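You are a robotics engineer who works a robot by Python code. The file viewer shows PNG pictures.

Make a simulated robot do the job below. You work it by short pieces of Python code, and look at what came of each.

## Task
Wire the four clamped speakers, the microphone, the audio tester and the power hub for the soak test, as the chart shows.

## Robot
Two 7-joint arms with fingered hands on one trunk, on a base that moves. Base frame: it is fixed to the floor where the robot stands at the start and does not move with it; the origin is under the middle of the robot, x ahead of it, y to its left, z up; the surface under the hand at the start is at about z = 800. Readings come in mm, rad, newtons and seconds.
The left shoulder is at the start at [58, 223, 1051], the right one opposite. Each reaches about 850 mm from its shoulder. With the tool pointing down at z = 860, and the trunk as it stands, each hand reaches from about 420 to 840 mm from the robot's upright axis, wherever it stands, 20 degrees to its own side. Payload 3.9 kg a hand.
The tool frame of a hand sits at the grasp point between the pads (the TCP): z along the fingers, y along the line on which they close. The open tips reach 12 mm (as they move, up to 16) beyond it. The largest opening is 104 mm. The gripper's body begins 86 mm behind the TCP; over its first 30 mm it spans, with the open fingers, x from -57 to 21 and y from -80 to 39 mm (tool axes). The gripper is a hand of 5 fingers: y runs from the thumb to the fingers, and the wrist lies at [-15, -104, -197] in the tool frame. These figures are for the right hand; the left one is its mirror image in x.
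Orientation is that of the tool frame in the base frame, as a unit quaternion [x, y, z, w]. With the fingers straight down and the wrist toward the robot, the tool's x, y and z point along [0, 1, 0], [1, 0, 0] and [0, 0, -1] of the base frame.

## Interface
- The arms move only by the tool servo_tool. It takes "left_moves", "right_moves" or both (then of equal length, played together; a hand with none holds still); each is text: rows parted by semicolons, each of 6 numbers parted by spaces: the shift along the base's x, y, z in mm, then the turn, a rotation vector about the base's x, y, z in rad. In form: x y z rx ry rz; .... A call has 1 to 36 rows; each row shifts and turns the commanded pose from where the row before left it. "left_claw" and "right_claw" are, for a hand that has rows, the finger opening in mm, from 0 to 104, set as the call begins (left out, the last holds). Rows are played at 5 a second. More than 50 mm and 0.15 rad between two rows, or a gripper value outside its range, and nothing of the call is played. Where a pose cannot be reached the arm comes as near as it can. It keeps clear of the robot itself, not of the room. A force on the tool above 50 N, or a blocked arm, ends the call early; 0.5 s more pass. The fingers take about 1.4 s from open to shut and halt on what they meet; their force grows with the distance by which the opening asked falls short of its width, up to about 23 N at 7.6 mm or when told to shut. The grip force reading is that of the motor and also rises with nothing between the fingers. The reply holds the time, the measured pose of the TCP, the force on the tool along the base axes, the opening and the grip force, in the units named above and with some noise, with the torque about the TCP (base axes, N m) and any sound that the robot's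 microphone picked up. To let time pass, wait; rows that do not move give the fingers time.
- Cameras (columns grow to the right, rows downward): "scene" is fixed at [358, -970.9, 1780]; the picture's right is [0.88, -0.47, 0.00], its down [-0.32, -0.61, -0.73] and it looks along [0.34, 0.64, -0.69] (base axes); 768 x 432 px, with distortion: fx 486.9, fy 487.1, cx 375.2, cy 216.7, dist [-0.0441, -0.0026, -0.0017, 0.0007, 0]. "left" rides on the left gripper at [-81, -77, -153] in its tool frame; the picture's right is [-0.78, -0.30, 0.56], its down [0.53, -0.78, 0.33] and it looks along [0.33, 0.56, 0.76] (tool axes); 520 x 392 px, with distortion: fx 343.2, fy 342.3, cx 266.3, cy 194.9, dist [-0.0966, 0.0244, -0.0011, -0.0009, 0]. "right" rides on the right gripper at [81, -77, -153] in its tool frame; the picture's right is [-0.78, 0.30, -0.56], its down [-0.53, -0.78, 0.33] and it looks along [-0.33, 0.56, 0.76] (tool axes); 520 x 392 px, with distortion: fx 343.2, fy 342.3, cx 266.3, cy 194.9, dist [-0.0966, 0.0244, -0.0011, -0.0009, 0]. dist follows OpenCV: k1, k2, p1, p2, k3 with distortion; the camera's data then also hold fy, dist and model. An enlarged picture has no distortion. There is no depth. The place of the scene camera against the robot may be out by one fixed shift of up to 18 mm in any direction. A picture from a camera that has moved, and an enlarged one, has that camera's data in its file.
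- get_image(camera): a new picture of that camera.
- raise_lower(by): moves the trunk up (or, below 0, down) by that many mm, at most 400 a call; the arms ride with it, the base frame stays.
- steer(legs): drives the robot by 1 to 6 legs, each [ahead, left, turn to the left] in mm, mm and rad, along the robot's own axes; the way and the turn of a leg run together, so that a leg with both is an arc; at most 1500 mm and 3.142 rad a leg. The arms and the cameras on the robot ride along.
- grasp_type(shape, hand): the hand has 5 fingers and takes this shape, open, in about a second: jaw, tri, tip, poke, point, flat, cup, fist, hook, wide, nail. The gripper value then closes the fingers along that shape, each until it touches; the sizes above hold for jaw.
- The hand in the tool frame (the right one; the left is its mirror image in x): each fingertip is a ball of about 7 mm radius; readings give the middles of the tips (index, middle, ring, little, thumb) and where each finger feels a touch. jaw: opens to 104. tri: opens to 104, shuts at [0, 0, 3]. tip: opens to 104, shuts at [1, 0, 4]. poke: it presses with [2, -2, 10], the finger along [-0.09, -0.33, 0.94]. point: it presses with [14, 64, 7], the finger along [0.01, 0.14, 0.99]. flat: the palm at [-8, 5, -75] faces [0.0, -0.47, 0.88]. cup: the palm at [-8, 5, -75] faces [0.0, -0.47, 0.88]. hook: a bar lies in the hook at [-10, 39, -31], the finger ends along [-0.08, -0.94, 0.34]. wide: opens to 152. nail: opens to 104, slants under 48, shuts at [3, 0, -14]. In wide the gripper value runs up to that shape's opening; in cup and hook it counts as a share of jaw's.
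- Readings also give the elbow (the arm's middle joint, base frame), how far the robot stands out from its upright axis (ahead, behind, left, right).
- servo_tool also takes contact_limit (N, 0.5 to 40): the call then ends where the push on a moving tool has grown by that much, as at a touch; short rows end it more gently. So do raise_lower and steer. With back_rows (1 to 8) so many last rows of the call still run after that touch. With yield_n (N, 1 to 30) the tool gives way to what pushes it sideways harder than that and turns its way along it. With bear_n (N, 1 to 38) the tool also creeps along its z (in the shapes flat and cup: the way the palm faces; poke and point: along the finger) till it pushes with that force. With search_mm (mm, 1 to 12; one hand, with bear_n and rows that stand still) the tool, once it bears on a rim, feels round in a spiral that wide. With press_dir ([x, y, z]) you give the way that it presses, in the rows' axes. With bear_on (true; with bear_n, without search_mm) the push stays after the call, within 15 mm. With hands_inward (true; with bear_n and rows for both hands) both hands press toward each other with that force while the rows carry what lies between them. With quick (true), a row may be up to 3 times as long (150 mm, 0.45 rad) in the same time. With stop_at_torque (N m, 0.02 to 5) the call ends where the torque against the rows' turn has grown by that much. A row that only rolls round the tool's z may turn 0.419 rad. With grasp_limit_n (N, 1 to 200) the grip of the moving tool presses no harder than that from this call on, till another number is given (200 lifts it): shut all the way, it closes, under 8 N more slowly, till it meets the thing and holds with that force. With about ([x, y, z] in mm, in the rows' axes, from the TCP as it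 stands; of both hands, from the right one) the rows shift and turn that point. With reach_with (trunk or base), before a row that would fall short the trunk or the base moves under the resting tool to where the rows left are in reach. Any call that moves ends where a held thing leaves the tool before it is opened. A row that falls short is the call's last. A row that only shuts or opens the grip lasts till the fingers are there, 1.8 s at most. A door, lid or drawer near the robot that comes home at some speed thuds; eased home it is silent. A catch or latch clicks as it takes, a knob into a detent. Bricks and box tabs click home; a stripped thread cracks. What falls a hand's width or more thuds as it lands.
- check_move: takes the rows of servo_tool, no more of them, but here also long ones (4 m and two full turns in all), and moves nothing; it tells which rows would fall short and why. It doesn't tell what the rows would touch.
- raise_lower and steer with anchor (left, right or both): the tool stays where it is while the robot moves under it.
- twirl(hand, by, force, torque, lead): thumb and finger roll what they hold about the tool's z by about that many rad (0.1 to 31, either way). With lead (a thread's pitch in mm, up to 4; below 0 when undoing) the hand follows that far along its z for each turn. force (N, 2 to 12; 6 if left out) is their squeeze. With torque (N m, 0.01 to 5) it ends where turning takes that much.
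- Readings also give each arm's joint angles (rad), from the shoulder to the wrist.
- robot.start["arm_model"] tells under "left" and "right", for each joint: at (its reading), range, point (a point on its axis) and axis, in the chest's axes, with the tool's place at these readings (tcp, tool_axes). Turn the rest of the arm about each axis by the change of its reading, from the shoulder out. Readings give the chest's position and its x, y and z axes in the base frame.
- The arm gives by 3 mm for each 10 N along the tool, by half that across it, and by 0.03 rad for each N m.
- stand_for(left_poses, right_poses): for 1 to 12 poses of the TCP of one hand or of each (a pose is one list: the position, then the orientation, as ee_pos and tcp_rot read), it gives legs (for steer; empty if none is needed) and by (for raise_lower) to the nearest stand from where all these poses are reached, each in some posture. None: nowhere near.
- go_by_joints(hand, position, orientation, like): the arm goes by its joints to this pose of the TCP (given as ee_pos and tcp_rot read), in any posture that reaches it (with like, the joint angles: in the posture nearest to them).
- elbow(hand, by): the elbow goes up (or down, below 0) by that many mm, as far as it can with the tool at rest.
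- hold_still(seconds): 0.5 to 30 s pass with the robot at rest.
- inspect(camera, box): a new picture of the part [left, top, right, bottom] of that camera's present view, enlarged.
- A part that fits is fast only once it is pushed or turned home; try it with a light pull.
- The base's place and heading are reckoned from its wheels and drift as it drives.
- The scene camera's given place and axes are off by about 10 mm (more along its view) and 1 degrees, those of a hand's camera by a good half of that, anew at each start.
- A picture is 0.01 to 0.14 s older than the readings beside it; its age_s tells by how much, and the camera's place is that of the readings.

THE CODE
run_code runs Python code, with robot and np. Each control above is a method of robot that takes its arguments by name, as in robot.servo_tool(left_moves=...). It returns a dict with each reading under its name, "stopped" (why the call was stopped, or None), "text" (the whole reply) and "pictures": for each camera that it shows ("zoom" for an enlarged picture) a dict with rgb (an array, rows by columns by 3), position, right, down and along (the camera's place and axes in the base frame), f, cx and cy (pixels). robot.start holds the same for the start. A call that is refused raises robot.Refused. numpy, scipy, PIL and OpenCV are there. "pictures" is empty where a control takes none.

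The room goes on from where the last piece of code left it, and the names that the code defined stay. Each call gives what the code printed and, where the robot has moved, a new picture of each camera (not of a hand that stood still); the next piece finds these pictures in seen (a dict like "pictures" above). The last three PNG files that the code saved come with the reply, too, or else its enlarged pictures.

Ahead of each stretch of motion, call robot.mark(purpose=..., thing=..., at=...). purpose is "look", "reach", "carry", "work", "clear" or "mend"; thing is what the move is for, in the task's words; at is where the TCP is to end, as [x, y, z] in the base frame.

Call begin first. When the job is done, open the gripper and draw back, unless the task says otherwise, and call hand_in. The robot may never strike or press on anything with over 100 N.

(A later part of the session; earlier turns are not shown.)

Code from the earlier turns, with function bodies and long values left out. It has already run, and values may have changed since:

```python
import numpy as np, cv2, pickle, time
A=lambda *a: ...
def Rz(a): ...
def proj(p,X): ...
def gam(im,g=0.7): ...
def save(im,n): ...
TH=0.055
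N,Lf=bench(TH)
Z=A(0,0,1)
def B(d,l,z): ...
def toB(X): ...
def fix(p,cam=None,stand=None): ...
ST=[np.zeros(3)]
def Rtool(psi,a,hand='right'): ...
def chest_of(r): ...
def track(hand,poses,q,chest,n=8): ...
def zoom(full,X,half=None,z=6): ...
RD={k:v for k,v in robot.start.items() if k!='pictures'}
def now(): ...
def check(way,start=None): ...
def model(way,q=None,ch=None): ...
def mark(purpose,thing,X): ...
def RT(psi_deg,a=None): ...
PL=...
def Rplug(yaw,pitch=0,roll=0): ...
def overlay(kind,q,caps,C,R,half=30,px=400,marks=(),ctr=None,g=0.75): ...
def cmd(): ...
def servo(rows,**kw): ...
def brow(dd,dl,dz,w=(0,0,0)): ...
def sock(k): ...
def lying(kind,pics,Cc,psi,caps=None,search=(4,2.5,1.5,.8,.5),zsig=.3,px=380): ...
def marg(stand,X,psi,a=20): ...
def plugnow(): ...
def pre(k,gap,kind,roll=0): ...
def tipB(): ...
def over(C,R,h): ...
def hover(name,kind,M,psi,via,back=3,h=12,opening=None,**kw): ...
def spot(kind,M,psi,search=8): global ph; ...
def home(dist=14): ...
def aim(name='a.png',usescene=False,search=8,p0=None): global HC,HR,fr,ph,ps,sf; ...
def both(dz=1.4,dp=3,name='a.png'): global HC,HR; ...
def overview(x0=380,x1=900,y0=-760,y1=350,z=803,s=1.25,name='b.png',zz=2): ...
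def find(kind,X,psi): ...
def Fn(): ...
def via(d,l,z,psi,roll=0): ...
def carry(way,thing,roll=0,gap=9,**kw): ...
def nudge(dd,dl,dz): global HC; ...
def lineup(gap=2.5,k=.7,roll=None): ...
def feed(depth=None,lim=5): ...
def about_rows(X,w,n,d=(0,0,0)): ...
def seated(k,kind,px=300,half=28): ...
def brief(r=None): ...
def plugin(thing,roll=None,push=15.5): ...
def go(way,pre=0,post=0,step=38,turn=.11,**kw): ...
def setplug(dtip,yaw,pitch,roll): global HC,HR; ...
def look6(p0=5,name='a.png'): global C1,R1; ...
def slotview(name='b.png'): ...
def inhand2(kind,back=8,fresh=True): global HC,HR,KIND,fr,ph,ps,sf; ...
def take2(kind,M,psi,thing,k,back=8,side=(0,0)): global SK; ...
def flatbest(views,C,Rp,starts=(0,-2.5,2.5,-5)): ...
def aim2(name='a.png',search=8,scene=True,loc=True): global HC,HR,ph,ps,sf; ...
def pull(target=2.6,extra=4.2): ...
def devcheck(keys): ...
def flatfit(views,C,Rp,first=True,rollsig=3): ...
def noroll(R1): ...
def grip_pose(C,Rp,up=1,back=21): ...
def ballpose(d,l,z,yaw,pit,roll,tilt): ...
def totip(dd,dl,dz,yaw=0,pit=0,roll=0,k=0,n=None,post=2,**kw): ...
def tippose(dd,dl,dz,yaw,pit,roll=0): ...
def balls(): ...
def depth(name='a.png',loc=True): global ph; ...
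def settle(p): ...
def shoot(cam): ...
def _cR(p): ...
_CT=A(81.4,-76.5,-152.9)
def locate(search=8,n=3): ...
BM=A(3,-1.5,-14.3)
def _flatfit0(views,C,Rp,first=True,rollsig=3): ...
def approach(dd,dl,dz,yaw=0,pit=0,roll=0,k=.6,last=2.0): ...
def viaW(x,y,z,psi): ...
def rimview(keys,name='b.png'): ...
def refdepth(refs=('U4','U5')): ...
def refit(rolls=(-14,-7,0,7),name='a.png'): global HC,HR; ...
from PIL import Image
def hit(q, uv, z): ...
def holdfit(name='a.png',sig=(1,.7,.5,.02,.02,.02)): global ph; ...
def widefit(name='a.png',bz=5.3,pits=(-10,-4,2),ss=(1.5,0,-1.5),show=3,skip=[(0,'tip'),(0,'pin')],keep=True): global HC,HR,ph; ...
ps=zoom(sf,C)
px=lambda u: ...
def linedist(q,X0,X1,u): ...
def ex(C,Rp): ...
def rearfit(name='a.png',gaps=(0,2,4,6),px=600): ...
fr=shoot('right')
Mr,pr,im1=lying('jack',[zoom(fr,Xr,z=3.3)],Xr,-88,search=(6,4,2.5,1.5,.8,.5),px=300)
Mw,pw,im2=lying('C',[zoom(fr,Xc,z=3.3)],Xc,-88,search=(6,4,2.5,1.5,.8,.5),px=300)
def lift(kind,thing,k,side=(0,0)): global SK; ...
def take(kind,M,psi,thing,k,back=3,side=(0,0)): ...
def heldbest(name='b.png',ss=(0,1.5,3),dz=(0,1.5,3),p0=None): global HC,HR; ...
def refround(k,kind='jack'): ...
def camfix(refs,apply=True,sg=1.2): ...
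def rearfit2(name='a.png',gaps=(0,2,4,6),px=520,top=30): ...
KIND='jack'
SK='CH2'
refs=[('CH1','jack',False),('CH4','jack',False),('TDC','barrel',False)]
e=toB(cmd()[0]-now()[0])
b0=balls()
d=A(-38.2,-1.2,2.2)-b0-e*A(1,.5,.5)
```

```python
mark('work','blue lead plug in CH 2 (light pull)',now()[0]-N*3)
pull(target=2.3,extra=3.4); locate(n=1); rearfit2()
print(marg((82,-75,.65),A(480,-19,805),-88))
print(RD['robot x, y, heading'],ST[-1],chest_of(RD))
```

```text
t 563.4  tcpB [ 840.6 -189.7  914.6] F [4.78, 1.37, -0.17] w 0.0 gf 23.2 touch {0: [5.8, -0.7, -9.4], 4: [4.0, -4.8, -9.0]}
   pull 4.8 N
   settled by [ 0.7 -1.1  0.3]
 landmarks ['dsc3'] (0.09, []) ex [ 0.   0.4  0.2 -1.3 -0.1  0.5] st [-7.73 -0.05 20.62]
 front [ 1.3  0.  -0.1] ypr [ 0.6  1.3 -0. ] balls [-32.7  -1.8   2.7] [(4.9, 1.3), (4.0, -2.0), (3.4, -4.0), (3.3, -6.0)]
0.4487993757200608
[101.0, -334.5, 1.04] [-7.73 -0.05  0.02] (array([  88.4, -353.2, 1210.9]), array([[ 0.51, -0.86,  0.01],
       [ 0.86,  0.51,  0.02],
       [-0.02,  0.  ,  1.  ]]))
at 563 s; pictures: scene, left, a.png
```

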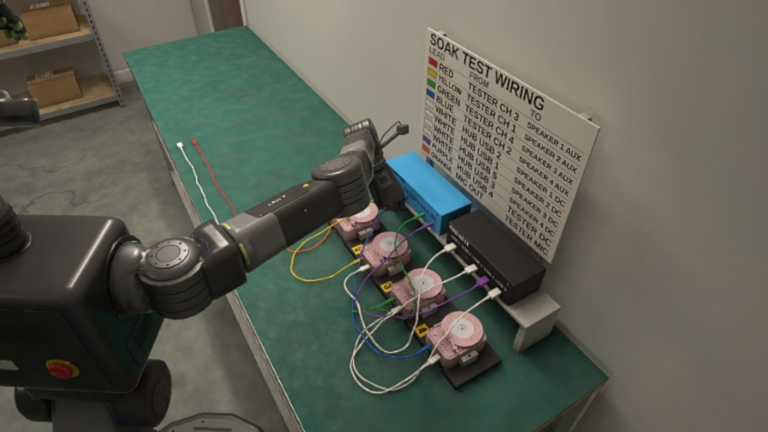

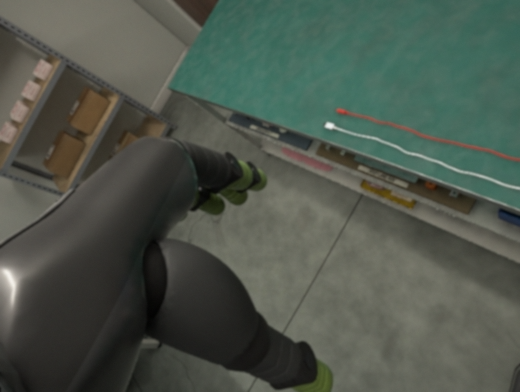

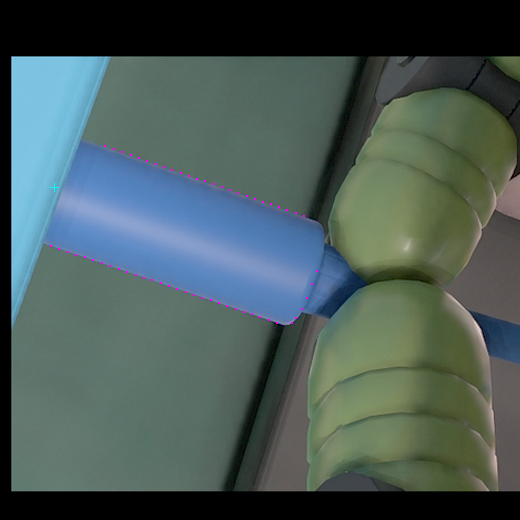

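```python
b0=A(RD['robot x, y, heading']); c0,Rc0=chest_of(RD); crel=Rz(-b0[2])@(c0-A(b0[0],b0[1],0)); Rrel=Rz(-b0[2])@Rc0
def chest_at(x,y,h,dz=0): return A(x,y,dz)+Rz(h)@crel, Rz(h)@Rrel
def poseP(X,psi,tilt): R=Rtool(np.radians(psi),np.radians(tilt)); return over(A(X[0],X[1],0),R,0),R
def poseS(k,tilt,roll,back=18):
    R=Rplug(TH,0,np.radians(roll))@Rtool(0,np.radians(tilt)); return sock(k)-N*back+Z*5-R@BM,R
jobs={'redR':poseP((480,-19),-87,20),'CH3':poseS('CH3',18,14,10),'W4C':poseP((424,-5),-88,7),'D1':poseS('D1',5,0,12),'redL':poseP((500,220),105,20),'A1':poseS('A1',18,-10,10),'W4A':poseP((430,340),100,15),'U2':poseS('U2',14,3,10)}
q0=A(RD['right_joint angles'])
def evalstand(st,dz=0):
    ch=chest_at(*st,dz); out={}
    mid=(A(st[0]+520,st[1]+40,950),Rtool(0,np.radians(15)))
    qm=track('right',[mid],q0,ch,n=6)[-1][0]
    for k,(X,R) in jobs.items():
        psi=np.arctan2(R[1,0],R[0,0]); m2=((mid[0]+X)/2+Z*30,Rtool(psi/2,np.radians(15)))
        o=track('right',[m2,(X,R)],qm,ch,n=5)[-1]; out[k]=round(float(o[2]),2) if o[1]<1.5 else -round(float(o[1]))
    return out
for st in [(94,-335,1.05),(88,-200,1.05),(88,-200,.7),(82,-75,1.05),(82,-75,.85),(82,-75,.65),(78,0,.85),(78,0,.6)]: print(st,evalstand(st))
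Image.fromarray(np.zeros((8,8,3),np.uint8)).save('r.png')
```

```text
(94, -335, 1.05) {'redR': 0.33, 'CH3': 0.48, 'W4C': 0.66, 'D1': 0.27, 'redL': 0.41, 'A1': 0.18, 'W4A': -126, 'U2': 0.39}
(88, -200, 1.05) {'redR': 0.54, 'CH3': 0.49, 'W4C': 0.78, 'D1': 0.29, 'redL': 0.28, 'A1': 0.21, 'W4A': 0.32, 'U2': 0.58}
(88, -200, 0.7) {'redR': 0.37, 'CH3': 0.56, 'W4C': 0.63, 'D1': 0.3, 'redL': 0.39, 'A1': 0.22, 'W4A': -119, 'U2': 0.55}
(82, -75, 1.05) {'redR': 0.6, 'CH3': 0.61, 'W4C': 0.58, 'D1': 0.31, 'redL': 0.04, 'A1': 0.19, 'W4A': 0.43, 'U2': 0.79}
(82, -75, 0.85) {'redR': 0.52, 'CH3': 0.58, 'W4C': 0.73, 'D1': 0.31, 'redL': 0.11, 'A1': 0.23, 'W4A': 0.45, 'U2': 0.68}
(82, -75, 0.65) {'redR': 0.45, 'CH3': 0.61, 'W4C': 0.66, 'D1': 0.34, 'redL': 0.17, 'A1': 0.26, 'W4A': 0.22, 'U2': 0.7}
(78, 0, 0.85) {'redR': 0.53, 'CH3': 0.64, 'W4C': 0.58, 'D1': 0.33, 'redL': -15, 'A1': 0.23, 'W4A': 0.36, 'U2': 0.76}
(78, 0, 0.6) {'redR': 0.45, 'CH3': 0.67, 'W4C': 0.64, 'D1': 0.36, 'redL': 0.05, 'A1': 0.28, 'W4A': 0.38, 'U2': 0.4}
at 563 s; pictures: r.png
```

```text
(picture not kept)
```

```python
TILT=np.radians(20)
P0,R0=cmd()
w=[(P0+B(-50,0,42),R0),(over(B(680,-185,0),RT(-8),160),RT(-8)),(over(A(555,-75,0),RT(-50),115),RT(-50)),(over(Mr,RT(pr),45),RT(pr)),(over(Mr,RT(pr),-2),RT(pr))]
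t=check(w,cmd()).split('\nright fingertips')[0]; print(t); model(w)
assert t.startswith('every')
mark('clear','blue lead plug',P0+B(-6,0,22))
servo([brow(2,0,0),np.zeros(6),brow(0,0,6),brow(-4,0,13)],right_claw=20)
hover('red lead near plug','jack',Mr,pr,w[:3],back=6,h=18)
Mr,pr=spot('jack',Mr,pr)
```

```text
every row is in reach
   [ 798. -149.  957.] [ 1.66  0.94 -1.87  1.19 -1.78  1.7  -0.13] err 0.0 margin 0.30 elbow [ 624. -384. 1219.]
   [ 691. -151.  954.] [ 1.77  0.76 -2.12  1.37 -1.54  1.88  0.28] err 0.0 margin 0.12 elbow [ 610. -331. 1243.]
   [556. -77. 909.] [ 1.56  0.47 -1.99  1.01 -1.06  1.86  0.97] err 0.0 margin 0.15 elbow [ 566. -243. 1194.]
   [480. -22. 839.] [ 1.32  0.37 -1.72  0.78 -0.98  1.64  1.47] err 0.0 margin 0.37 elbow [ 540. -228. 1123.]
   [480. -22. 792.] [ 1.21  0.29 -1.65  0.59 -1.07  1.65  1.36] err 0.0 margin 0.36 elbow [ 514. -216. 1091.]
t 564.7  tcpB [ 836.2 -189.9  934. ] F [0.4, 0.7, -0.3] w 20.3 gf 0.2 touch None
t 569.4  tcpB [479.5 -40.5 814.4] F [0.0, -0.1, 0.0] w 20.3 gf 0.1 touch None
    off the command by [ 1.02 -0.24  2.62] [-0.52 -0.42  2.18]
   settled by [-0.7 -0.5 -2.1]
 NO landmarks
lying jack mid [481.72 -18.67 804.9 ] B [480.16 -42.95 804.9 ] ypr [-87.46  -1.25  -0.  ] {'sd': array([0.13, 0.07, 0.29, 1.15, 0.82, 0.39]), 'n': array([111]), 'med': 0.5}
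at 569 s; pictures: scene, right, a.png
```

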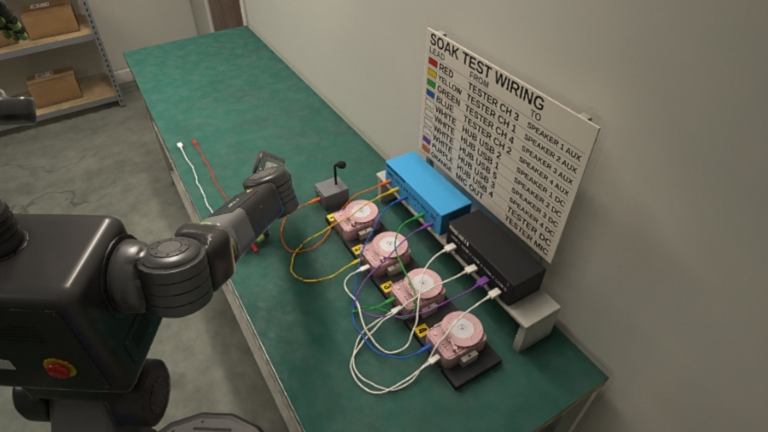

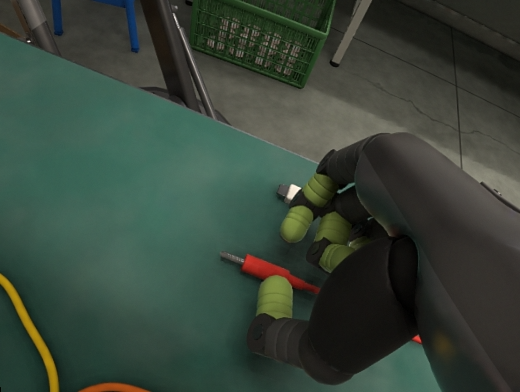

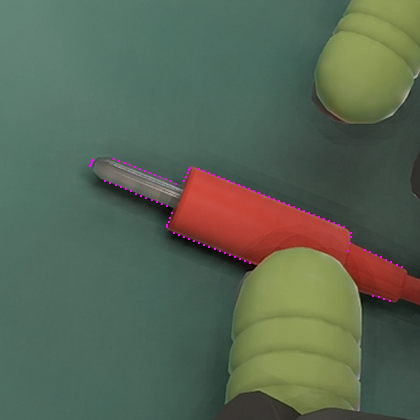

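```python
take('jack',Mr,pr,'red lead plug to tester CH 3','CH3',back=6,side=(0,-12)); heldbest(ss=(-1.5,0,1.5),dz=(-1.5,0,1.5,3))
```

```text
t 571.0  tcpB [479.6 -40.4 793.3] F [0.14, 0.56, 2.43] w 21.4 gf 0.0 touch {4: [-2.6, -20.5, -8.3]}
    pinch off target [0.7  0.12 0.76]
t 573.0  tcpB [479.4 -40.4 792.8] F [-0.18, -0.06, 2.42] w 5.0 gf 4.9 touch {0: [2.1, 5.8, -12.3], 4: [1.7, -6.9, -13.3]}
    [3.6, 7.9, -13.8] [2.4, -11.9, -15.5]
t 574.5  tcpB [479.2 -49.8 826. ] F [0.4, 1.3, 0.0] w 3.7 gf 5.8 touch {0: [3.0, 1.9, -12.5], 4: [2.3, -6.5, -13.5]}
    off the command by [-0.37  2.56  2.65] [ 5.84 -2.49  1.88]
   settled by [-0.6 -0.9 -2. ]
in hand [18.94 -1.28 -1.06] mid [ 6.89 -0.98 -5.92] ypr vs nominal [ 1.34 -1.99 -0.03] {'sd': array([0.28, 0.08, 0.62, 0.57, 1.01, 0.48]), 'n': array([92]), 'med': 0.56}
   4.45 front [18.7 -1.7 -2.9] mid [ 6.7 -1.4 -7.9] [ 1.2 -2.6 -0. ] [93] 0.57
   4.45 front [18.7 -1.7 -2.8] mid [ 6.7 -1.4 -7.8] [ 1.2 -2.6 -0. ] [93] 0.57
   4.33 front [18.6 -1.8 -3.1] mid [ 6.3 -1.1 -7.4] [ 2.8  0.9 -0. ] [88] 0.56
   4.32 front [18.6 -1.8 -3.1] mid [ 6.4 -1.2 -7.5] [ 2.5  0.3 -0. ] [86] 0.55
at 575 s; pictures: scene, right, b.png
```

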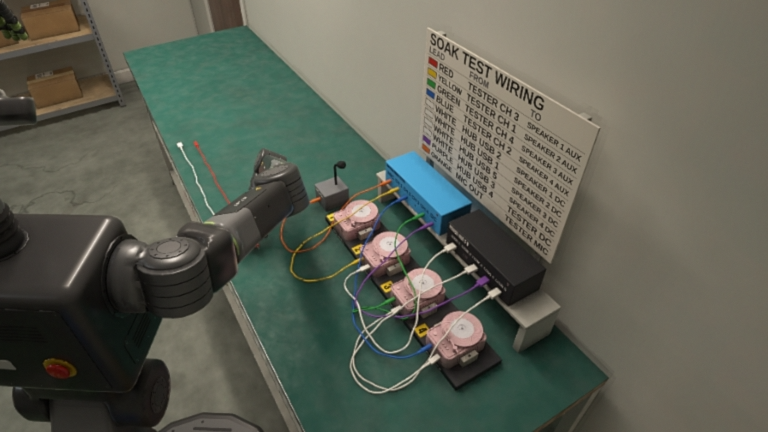

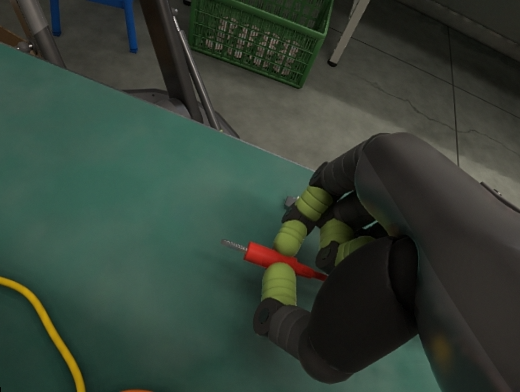

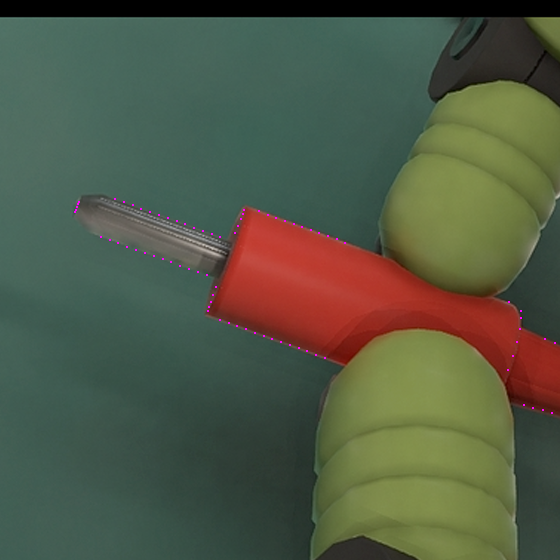

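```python
HR=Rtool(0,TILT).T@Rplug(np.radians(0),np.radians(2)); HC=A(6.5,-1.1,-7.6)+13*HR[:,0]
carry([via(500,-150,865,-76,0),via(570,-232,910,-45,5),via(690,-245,956,-6,12),via(790,-232,943,2,14)],'red lead plug to tester CH 3',roll=14,gap=7)
aim(); refs=[('CH2','jack',False),('CH4','jack',False),('TDC','barrel',False)]
```

```text
every row is in reach
t 580.0  tcpB [ 834.  -227.   916.2] F [0.19, -0.01, 0.24] w 2.5 gf 5.5 touch {0: [3.2, 1.9, -10.9], 4: [2.0, -6.9, -11.7]}
    off the command by [-0.63  2.29 -0.97] [-1.57  0.94  0.75]
   settled by [-0.3 -1.1 -1.9]
 landmarks ['dsc3'] (0.18, []) ex [ 0.5 -0.8 -0.4  2.1  1.5 -0.4] st [-7.73 -0.06 20.6 ]
 hand only: tip [-7.59  0.06  1.58] ypr [-0.66  5.93 13.81] {'sd': array([0.09, 0.17, 0.84, 0.57, 0.89, 0.44]), 'n': array([91]), 'med': 0.44}
 in hand [20.03 -1.75 -5.47] [ 0.6   7.89 -0.05] cmd-meas [ 1.02 -0.06  2.1 ]
at 580 s; pictures: scene, right, a.png
```

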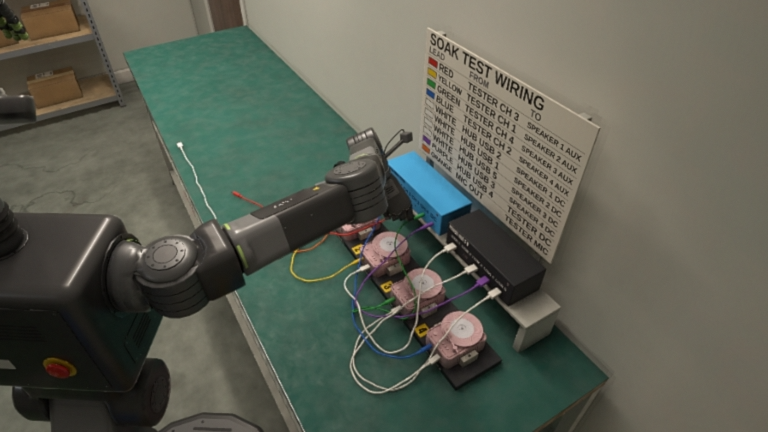

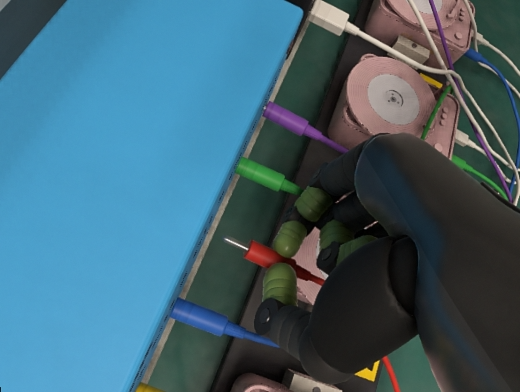

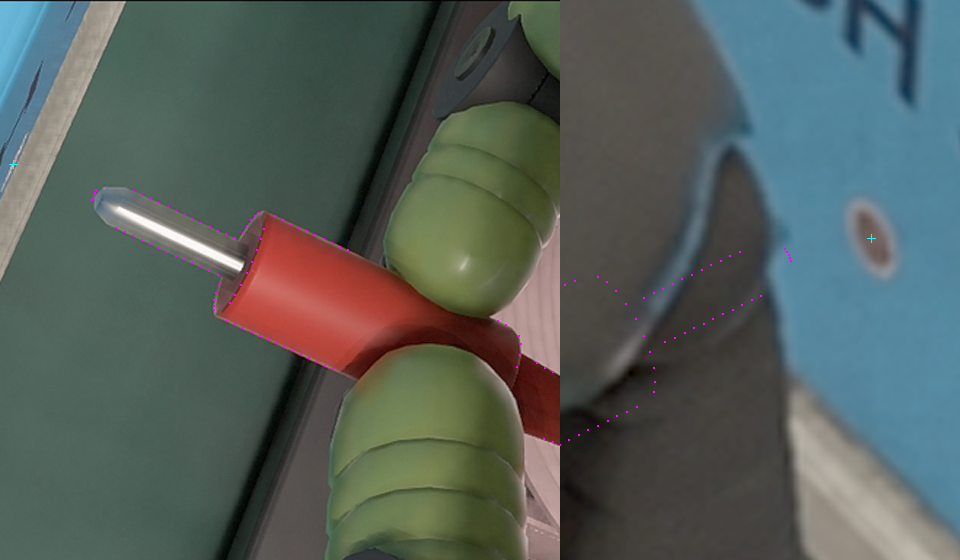

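```python
d=camfix(refs[:2]); 
qs=fix(ps); C,Rp=plugnow(); T=C+Rp[:,0]*14
sc=qs['f']/np.linalg.norm(C-qs['position']); print('px/mm',sc,'tip px',proj(qs,T))
u=proj(qs,T); im=qs['rgb'][int(u[1])-30:int(u[1])+30,int(u[0])-30:int(u[0])+45]; big=cv2.resize(gam(im,.7),None,fx=10,fy=10,interpolation=cv2.INTER_CUBIC)
for X in (T,sock(SK)):
    v=(proj(qs,X)-A(int(u[0])-30,int(u[1])-30)+.5)*10; cv2.drawMarker(big,(int(v[0]),int(v[1])),(255,0,255),cv2.MARKER_CROSS,14,1)
save(big,'a.png')
```

```text
CH2 known [-0.3  0.   0. ] seen off by [ 0.14 -0.78 -0.07] ray [-0.05  0.04]
   CH4 known [-0.3  0.   0. ] seen off by [ 0.26 -0.2  -0.01] ray [-0.05 -0.42]
   camera is off by [-0.15  0.62  0.76] sd [0.28 0.25 0.72]
   tip [-7.74  0.67  2.34] cmd-meas [ 1.2 -0.7  1.3]
px/mm 2.2964484213339227 tip px [397.6  208.33]
at 580 s; pictures: a.png
```

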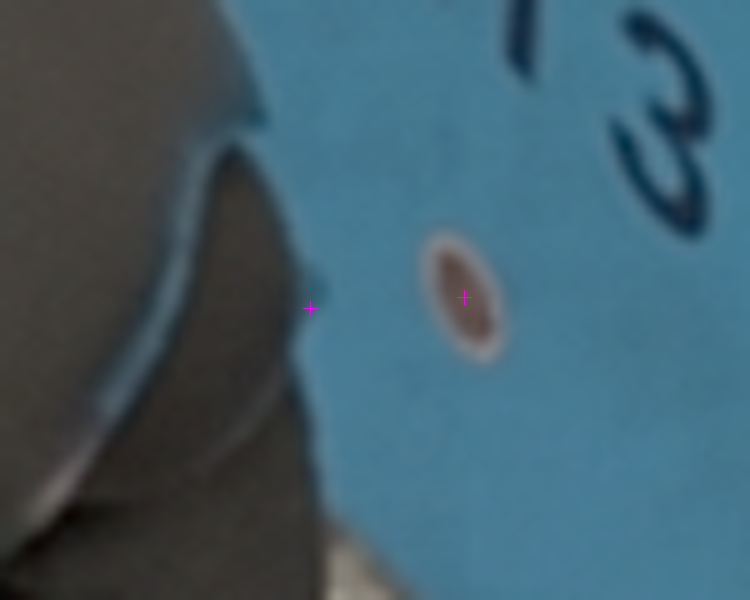

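```python
nudge(.2,.1,.7); HCk,HRk=HC.copy(),HR.copy()
mark('work','red lead plug into tester CH 3',pre(SK,-14,'jack',11)[0])
approach(-2.5,0,0.0,yaw=0,pit=2.5,roll=11,k=1,last=2.5)
def tipcheck(refs,name='a.png'):
    global ps,HC,HR
    locate(n=1); camfix(refs); 
    sf=shoot('scene'); C,Rp=plugnow(); T=C+Rp[:,0]*PL[KIND]['pl']; ps=zoom(sf,T); qs=fix(ps)
    u=proj(qs,T); im=qs['rgb'][int(u[1])-28:int(u[1])+28,int(u[0])-30:int(u[0])+30]; big=cv2.resize(gam(im,.7),None,fx=10,fy=10,interpolation=cv2.INTER_CUBIC)
    for X in (T,sock(SK),T-Rp[:,0]*3):
        v=(proj(qs,X)-A(int(u[0])-30,int(u[1])-28)+.5)*10; cv2.drawMarker(big,(int(v[0]),int(v[1])),(255,0,255),cv2.MARKER_CROSS,14,1)
    # the hand picture, in its own (uncorrected) frame
    q=fix(zoom(fr,C-N*4,z=4)); Pf=fix(fr); Rn=now()[1]; off=Pf['position']-Rn@_CT-now()[0]
    save(np.hstack([overlay(KIND,q,[],C+off,Rp,25,560,[],ctr=C-N*4,g=.7),big]),name)
tipcheck(refs[:2])
```

```text
tip [-7.54  0.77  3.04]
t 581.0  tcpB [ 836.3 -229.7  913.8] F [-0.1, 0.8, -0.8] w 2.5 gf 5.5 touch {0: [3.2, 1.3, -11.0], 4: [3.0, -7.3, -12.4]}
 landmarks ['dsc3'] (0.14, []) ex [-0.3 -0.6 -0.   1.5 -0.7 -0.7] st [-7.72 -0.08 20.61]
   CH2 known [-0.3  0.   0. ] seen off by [ 1.15 -0.33 -0.04] ray [-0.13 -0.01]
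   CH4 known [-0.3  0.   0. ] seen off by [ 1.   -0.25 -0.02] ray [-0.13 -0.48]
   camera is off by [-1.01  0.31  0.14] sd [0.29 0.27 0.7 ]
   tip [-4.63  0.63 -0.09] cmd-meas [ 2.1 -0.7  0.2]
at 581 s; pictures: scene, right, a.png
```

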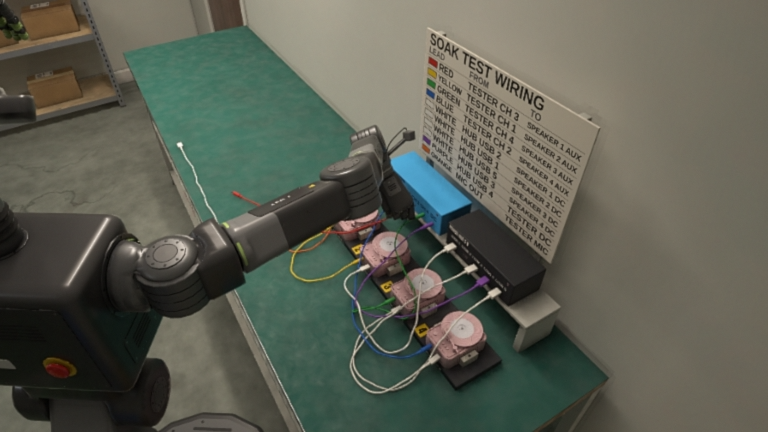

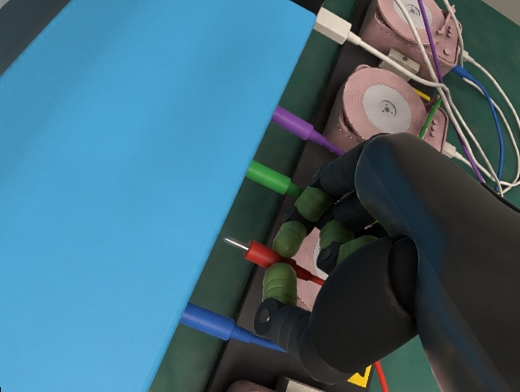

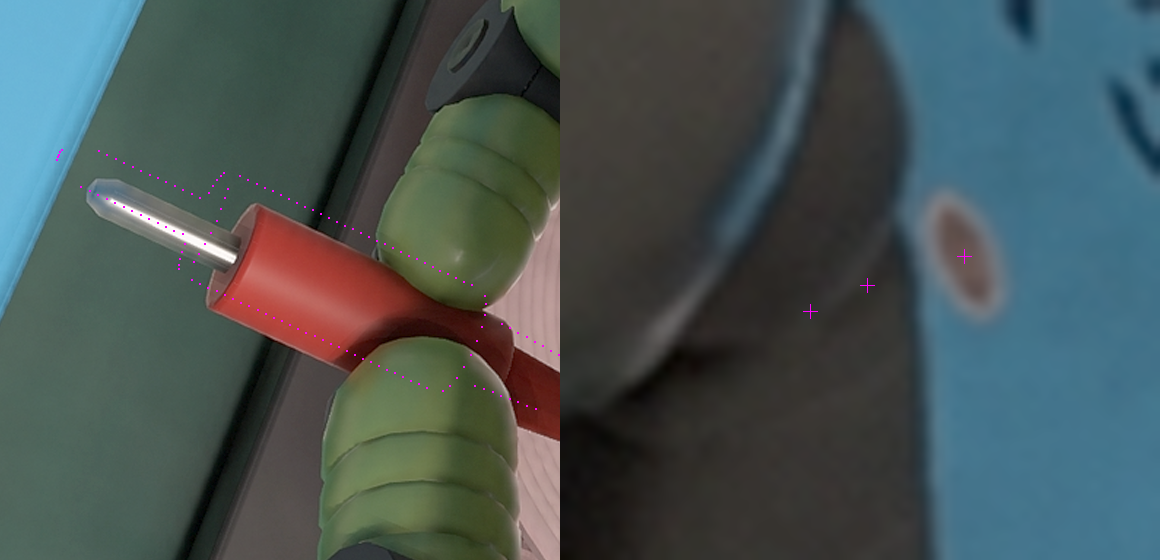

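```python
aim(p0=7); d=camfix(refs[:2]); nudge(.2,.1,.7)
```

```text
landmarks ['dsc3'] (0.14, []) ex [-0.3 -0.6 -0.   1.5 -0.7 -0.7] st [-7.72 -0.09 20.62]
 hand only: tip [-3.8   0.18 -0.6 ] ypr [-0.1   2.84 11.17] {'sd': array([0.13, 0.22, 0.85, 0.57, 0.92, 0.46]), 'n': array([92]), 'med': 0.45}
 in hand [20.15 -1.84 -5.7 ] [ 0.55  8.07 -0.05] cmd-meas [ 1.12 -0.38  0.31]
   CH2 known [-0.3  0.   0. ] seen off by [ 1.17 -0.34 -0.04] ray [-0.13 -0.01]
   CH4 known [-0.3  0.   0. ] seen off by [ 1.02 -0.26 -0.02] ray [-0.13 -0.48]
   camera is off by [-1.02  0.32  0.14] sd [0.29 0.27 0.7 ]
   tip [-4.82  0.5  -0.46] cmd-meas [ 2.1 -0.7  0.2]
   tip [-4.62  0.6   0.24]
at 581 s; pictures: a.png
```

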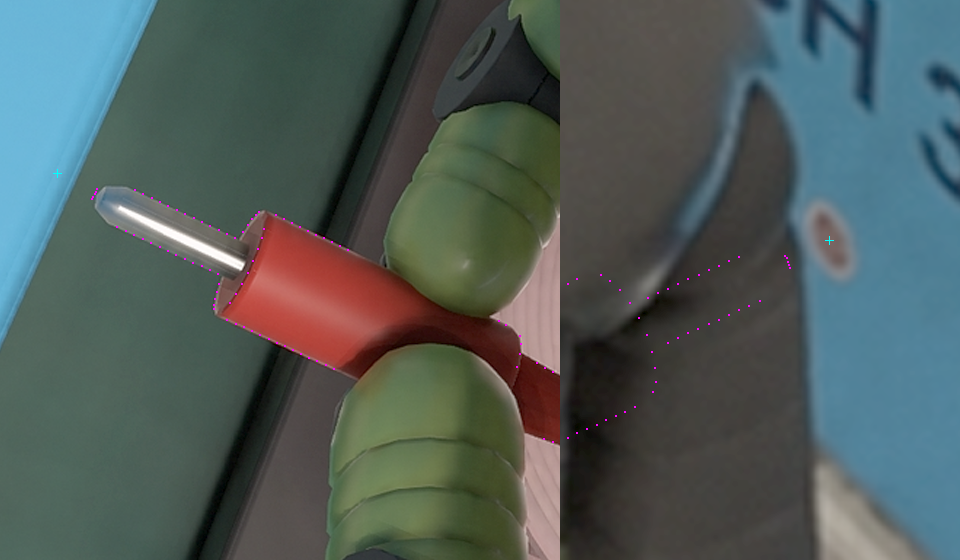

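```python
r=servo([brow(1.5,-.3,0),brow(1.5,0,0)]+[brow(2.2,0,0)]*7,contact_limit=4)
locate(n=1); print(tipB()); rearfit2(gaps=(2,5,8,11,14))
```

```text
t 583.0 STOP stopped in row 7 (right hand): the force tcpB [ 845.1 -229.4  915.8] F [-3.0, 0.8, 2.1] w 1.9 gf 10.1 touch {0: [7.4, 1.1, -9.2], 4: [1.9, -6.6, -11.2]}
   settled by [ 0.4 -2.2 -1.2]
 landmarks ['dsc3', 'dsc4'] (0.44, []) ex [ 0.   1.   0.  -1.7  0.5  1.2] st [-7.72 -0.06 20.61]
[ 4.88 -0.25 -0.03]
 front [-7.3 -0.3  0. ] ypr [-3.3  0.2  0. ] balls [-28.1  -1.3   2.5] [(4.0, -7.3), (4.0, -7.4), (3.5, -10.3), (3.5, -10.2), (2.1, -14.0)]
at 583 s; pictures: scene, right, a.png
```

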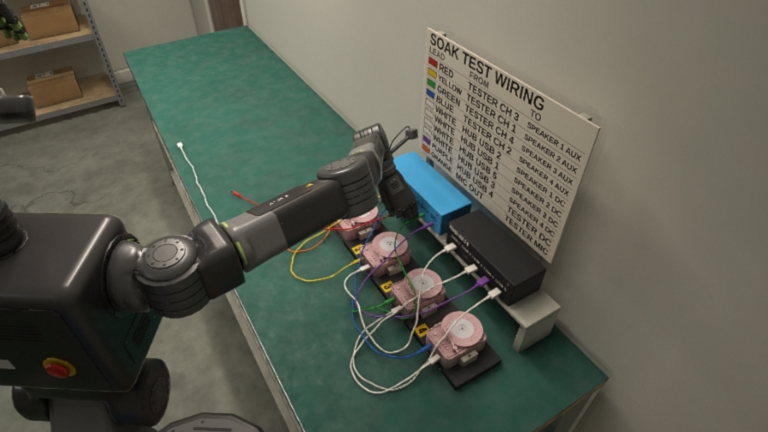

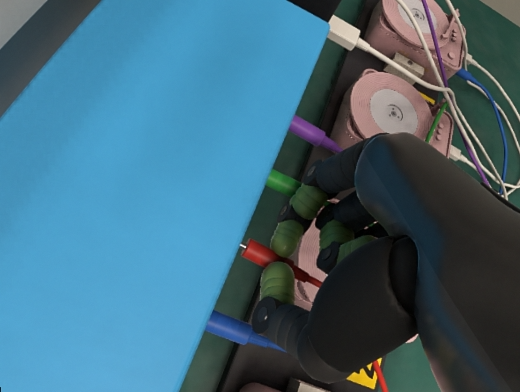

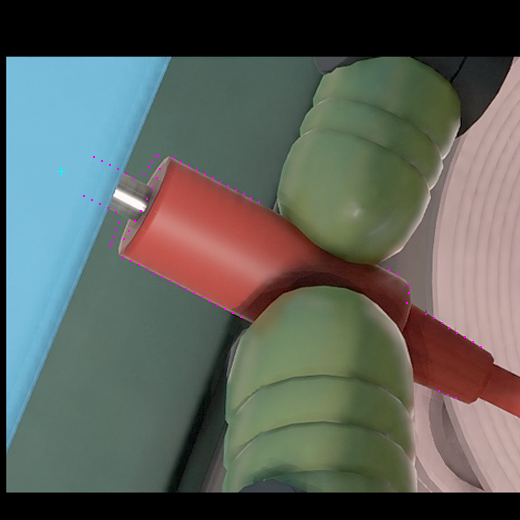

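```python
r=servo([brow(2.5,0.2,.7),brow(3,0,.3),brow(3,0,0),brow(3,0,0),brow(3,0,0),np.zeros(6)],right_claw=0,grasp_limit_n=200)
locate(n=1); rearfit2()
```

```text
t 584.4  tcpB [ 855.3 -228.5  918.3] F [-12.7, -1.8, 0.8] w 0.9 gf 23.2 touch {0: [3.0, 2.1, -9.8], 4: [1.1, -6.6, -9.8]}
    off the command by [-6.09  0.95  2.76] [-0.5   1.59  4.14]
   settled by [-1.1 -2.6 -0.6]
 landmarks ['dsc3', 'dsc4'] (0.37, []) ex [-0.8  0.5  0.2 -0.7 -2.  -0.1] st [-7.71 -0.07 20.66]
 front [-1.2 -0.4  0.1] ypr [-1.1 -0.6 -0. ] balls [-18.   -1.1   5.3] [(4.6, -1.2), (4.6, -1.2), (4.6, -1.0), (2.5, -7.0)]
at 584 s; pictures: scene, right, a.png
```

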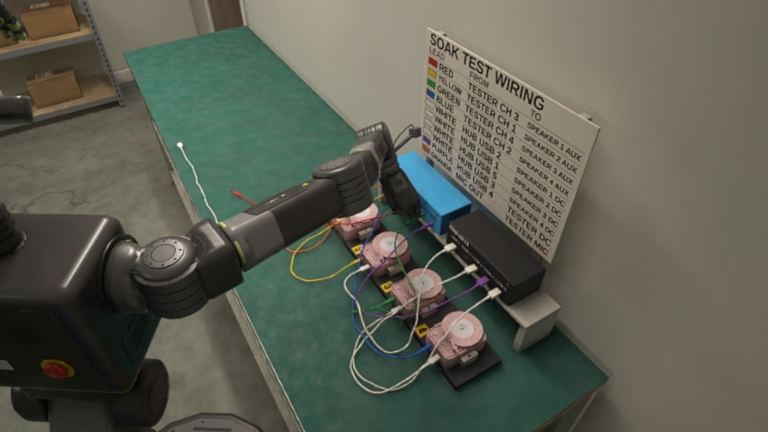

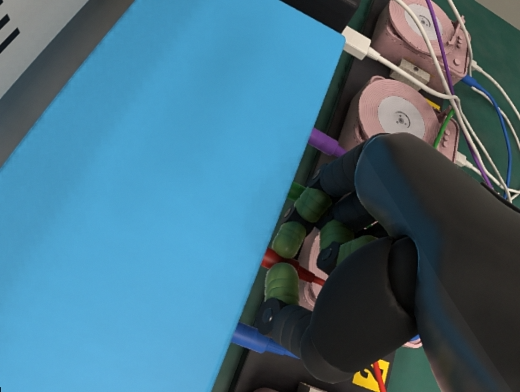

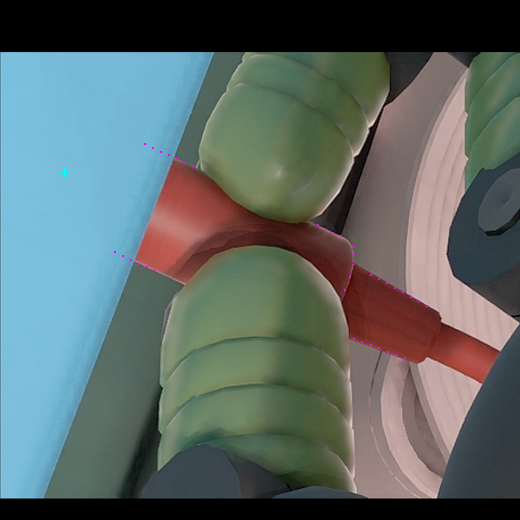

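```python
r=servo([brow(1.7,0,0),brow(1.7,0,0),np.zeros(6)],right_claw=0,grasp_limit_n=200)
locate(n=1); rearfit2()
```

```text
t 585.1  tcpB [ 856.1 -229.3  916.7] F [-14.1, -0.7, 1.5] w 0.9 gf 22.7 touch {0: [3.5, 2.7, -9.6], 4: [0.9, -6.5, -9.8]}
    heard: snap
    off the command by [-8.69  0.04  1.16] [-2.48 -0.39  3.7 ]
 landmarks ['dsc3', 'dsc4'] (0.71, []) ex [-0.2 -0.9  0.2  1.  -0.9 -0.5] st [-7.7  -0.05 20.6 ]
 front [ 0.3 -0.1  0. ] ypr [-1.3 -0.6 -0. ] balls [-16.6  -0.9   4.5] [(4.5, 0.3), (4.4, 0.3), (3.6, -1.4), (2.2, -6.7)]
at 585 s; pictures: scene, a.png
```

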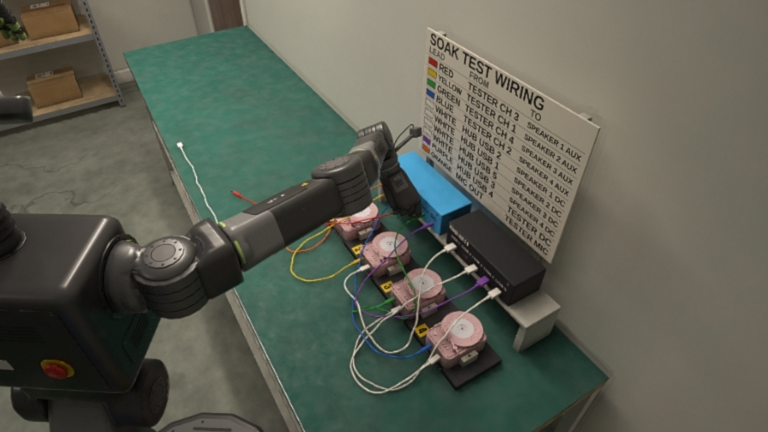

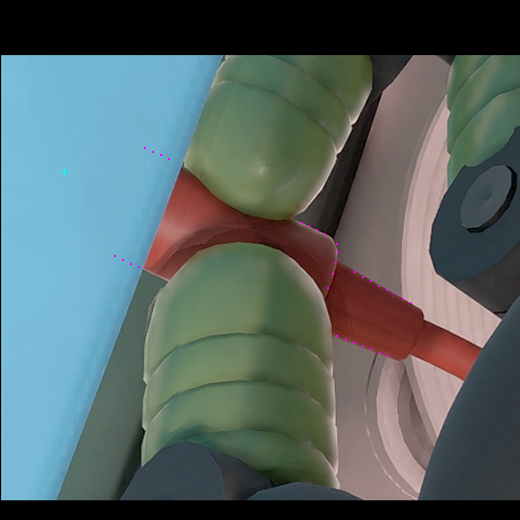

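```python
mark('work','red lead plug in CH 3 (light pull)',now()[0]-N*3)
pull(target=2.3,extra=2.6); locate(n=1); rearfit2()
assert Fn()<-1
P0,R0=cmd(); mark('clear','red lead plug',P0+B(-6,0,22))
servo([brow(1.5,0,.5),brow(0,0,1.5),brow(0,0,6),brow(-4,0,13)],right_claw=15)
overview(330,900,-420,650,s=1.15)
```

```text
t 586.6  tcpB [ 855.2 -229.6  917. ] F [1.86, 0.67, 1.84] w 0.6 gf 23.1 touch {0: [3.0, 2.0, -9.5], 4: [2.8, -7.0, -10.2]}
   pull 1.9 N
   settled by [ 0.7 -0.5 -0.6]
 landmarks ['dsc3', 'dsc4'] (0.4, []) ex [ 0.2 -0.1  0.2 -0.8  0.1  0.1] st [-7.7  -0.04 20.57]
 front [ 0.7 -0.   0. ] ypr [-1.3 -0.4 -0. ] balls [-17.4  -1.    4.5] [(4.6, 0.7), (4.3, -0.8), (3.2, -2.5), (2.0, -6.8)]
t 587.9  tcpB [ 853.3 -229.4  938.1] F [-0.5, 0.3, 0.4] w 16.0 gf 0.0 touch None
at 588 s; pictures: scene, right, left, a.png, b.png
```

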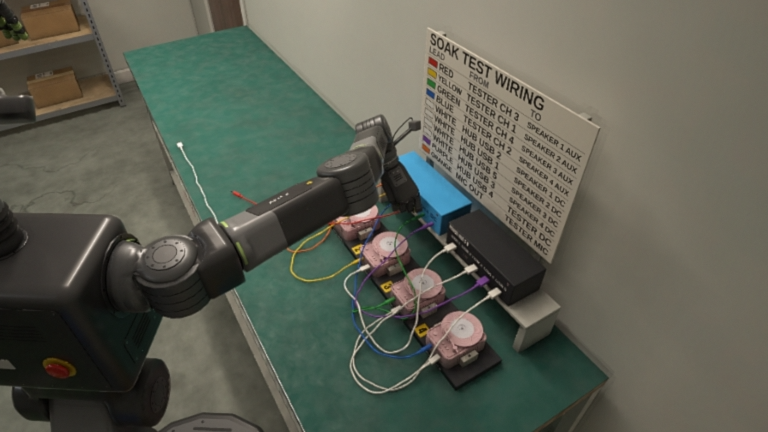

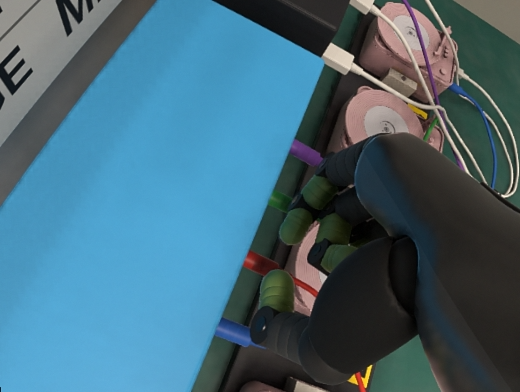

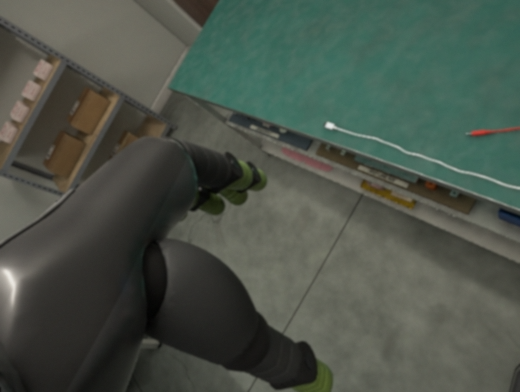

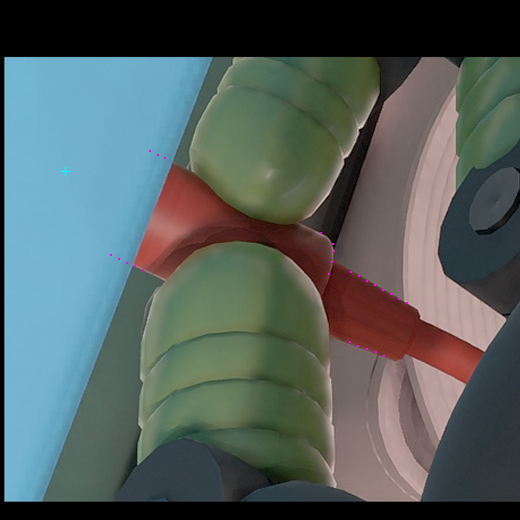

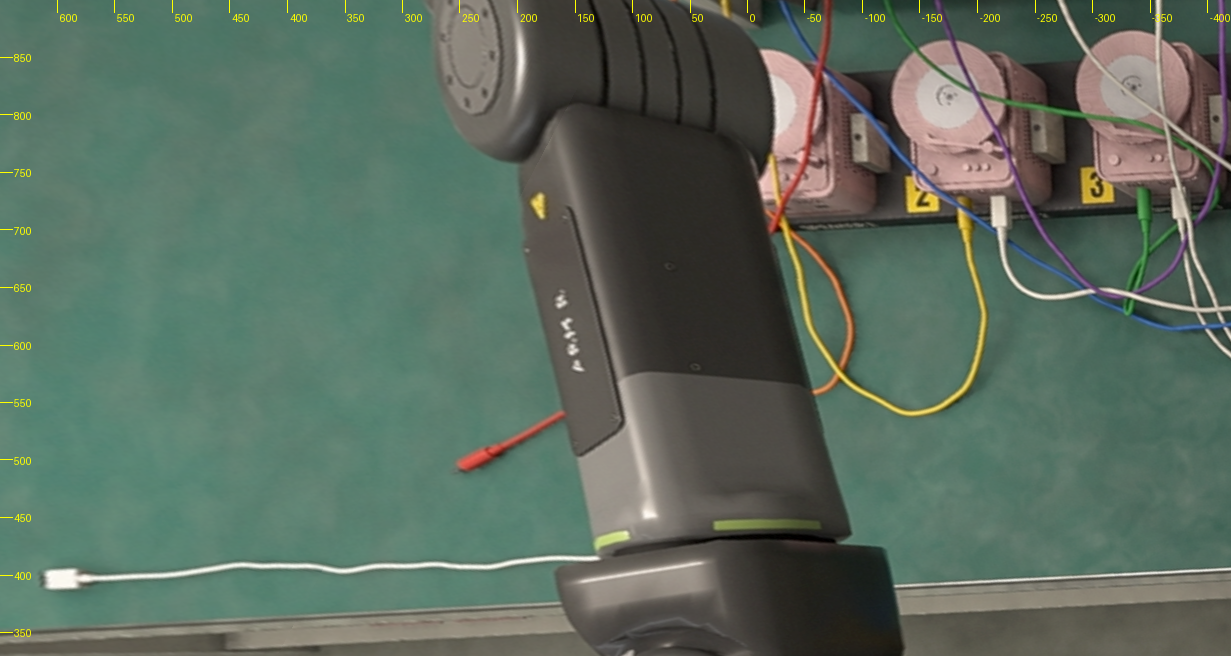

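```python
Ml,pl_,im=find('jack',(498,238),113)
TILT=np.radians(7); P0,R0=cmd()
w=[(P0+B(-45,0,22),R0),(over(B(670,-205,0),RT(-8,np.radians(14)),165),RT(-8,np.radians(14))),(over(A(520,-80,0),RT(-52),120),RT(-52)),(over(Mw,RT(pw),45),RT(pw)),(over(Mw,RT(pw),-2),RT(pw))]
t=check(w,cmd()).split('\nright fingertips')[0]; print(t); model(w)
assert t.startswith('every')
hover('last white lead USB-C plug','C',Mw,pw,w[:3],back=8.5,h=14)
locate(n=2); ph=zoom(fr,A(Mw[0],Mw[1],805),z=3.3); sf=shoot('scene'); ps=zoom(sf,Mw)
Mw,pw,im=lying('C',[ph],Mw,pw,search=(6,4,2.5,1.5,.8,.5),px=420); save(im,'a.png')
sS1=zoom(sf,B(680,-110,835),z=4); save(cv2.resize(gam(sS1['rgb'],.7),(1152,648)),'b.png')
```

```text
lying jack mid [501.27 231.54 804.94] B [512.34 205.9  804.94] ypr [116.52  -0.71   0.01] {'sd': array([0.16, 0.46, 0.3 , 1.15, 0.78, 0.66]), 'n': array([115]), 'med': 0.53}
every row is in reach
   [ 817. -189.  959.] [ 1.65  1.01 -1.86  1.18 -1.82  1.71 -0.29] err 0.0 margin 0.29 elbow [ 626. -409. 1221.]
   [ 677. -171.  959.] [ 1.76  0.85 -2.06  1.29 -1.36  1.9   0.  ] err 0.0 margin 0.10 elbow [ 617. -362. 1245.]
   [519. -80. 914.] [ 1.55  0.62 -1.87  1.24 -1.02  1.71  1.01] err 0.0 margin 0.29 elbow [ 590. -286. 1198.]
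   [423. -10. 839.] [ 1.27  0.5  -1.62  1.17 -1.08  1.35  1.58] err 0.0 margin 0.66 elbow [ 563. -266. 1122.]
   [423. -10. 792.] [ 1.16  0.45 -1.55  1.06 -1.16  1.35  1.51] err 0.0 margin 0.66 elbow [ 547. -263. 1089.]
t 592.9  tcpB [422.3 -22.4 807.2] F [0.0, -0.1, 0.8] w 22.4 gf 0.1 touch None
   settled by [-0.5 -0.8 -0.2]
 NO landmarks
lying C mid [423.94 -10.67 803.05] B [422.86 -32.1  803.05] ypr [-87.13   0.69  -4.28] {'sd': array([0.14, 0.11, 0.28, 0.6 , 0.78, 0.35]), 'n': array([145]), 'med': 0.45}
at 593 s; pictures: scene, right, a.png, b.png
```

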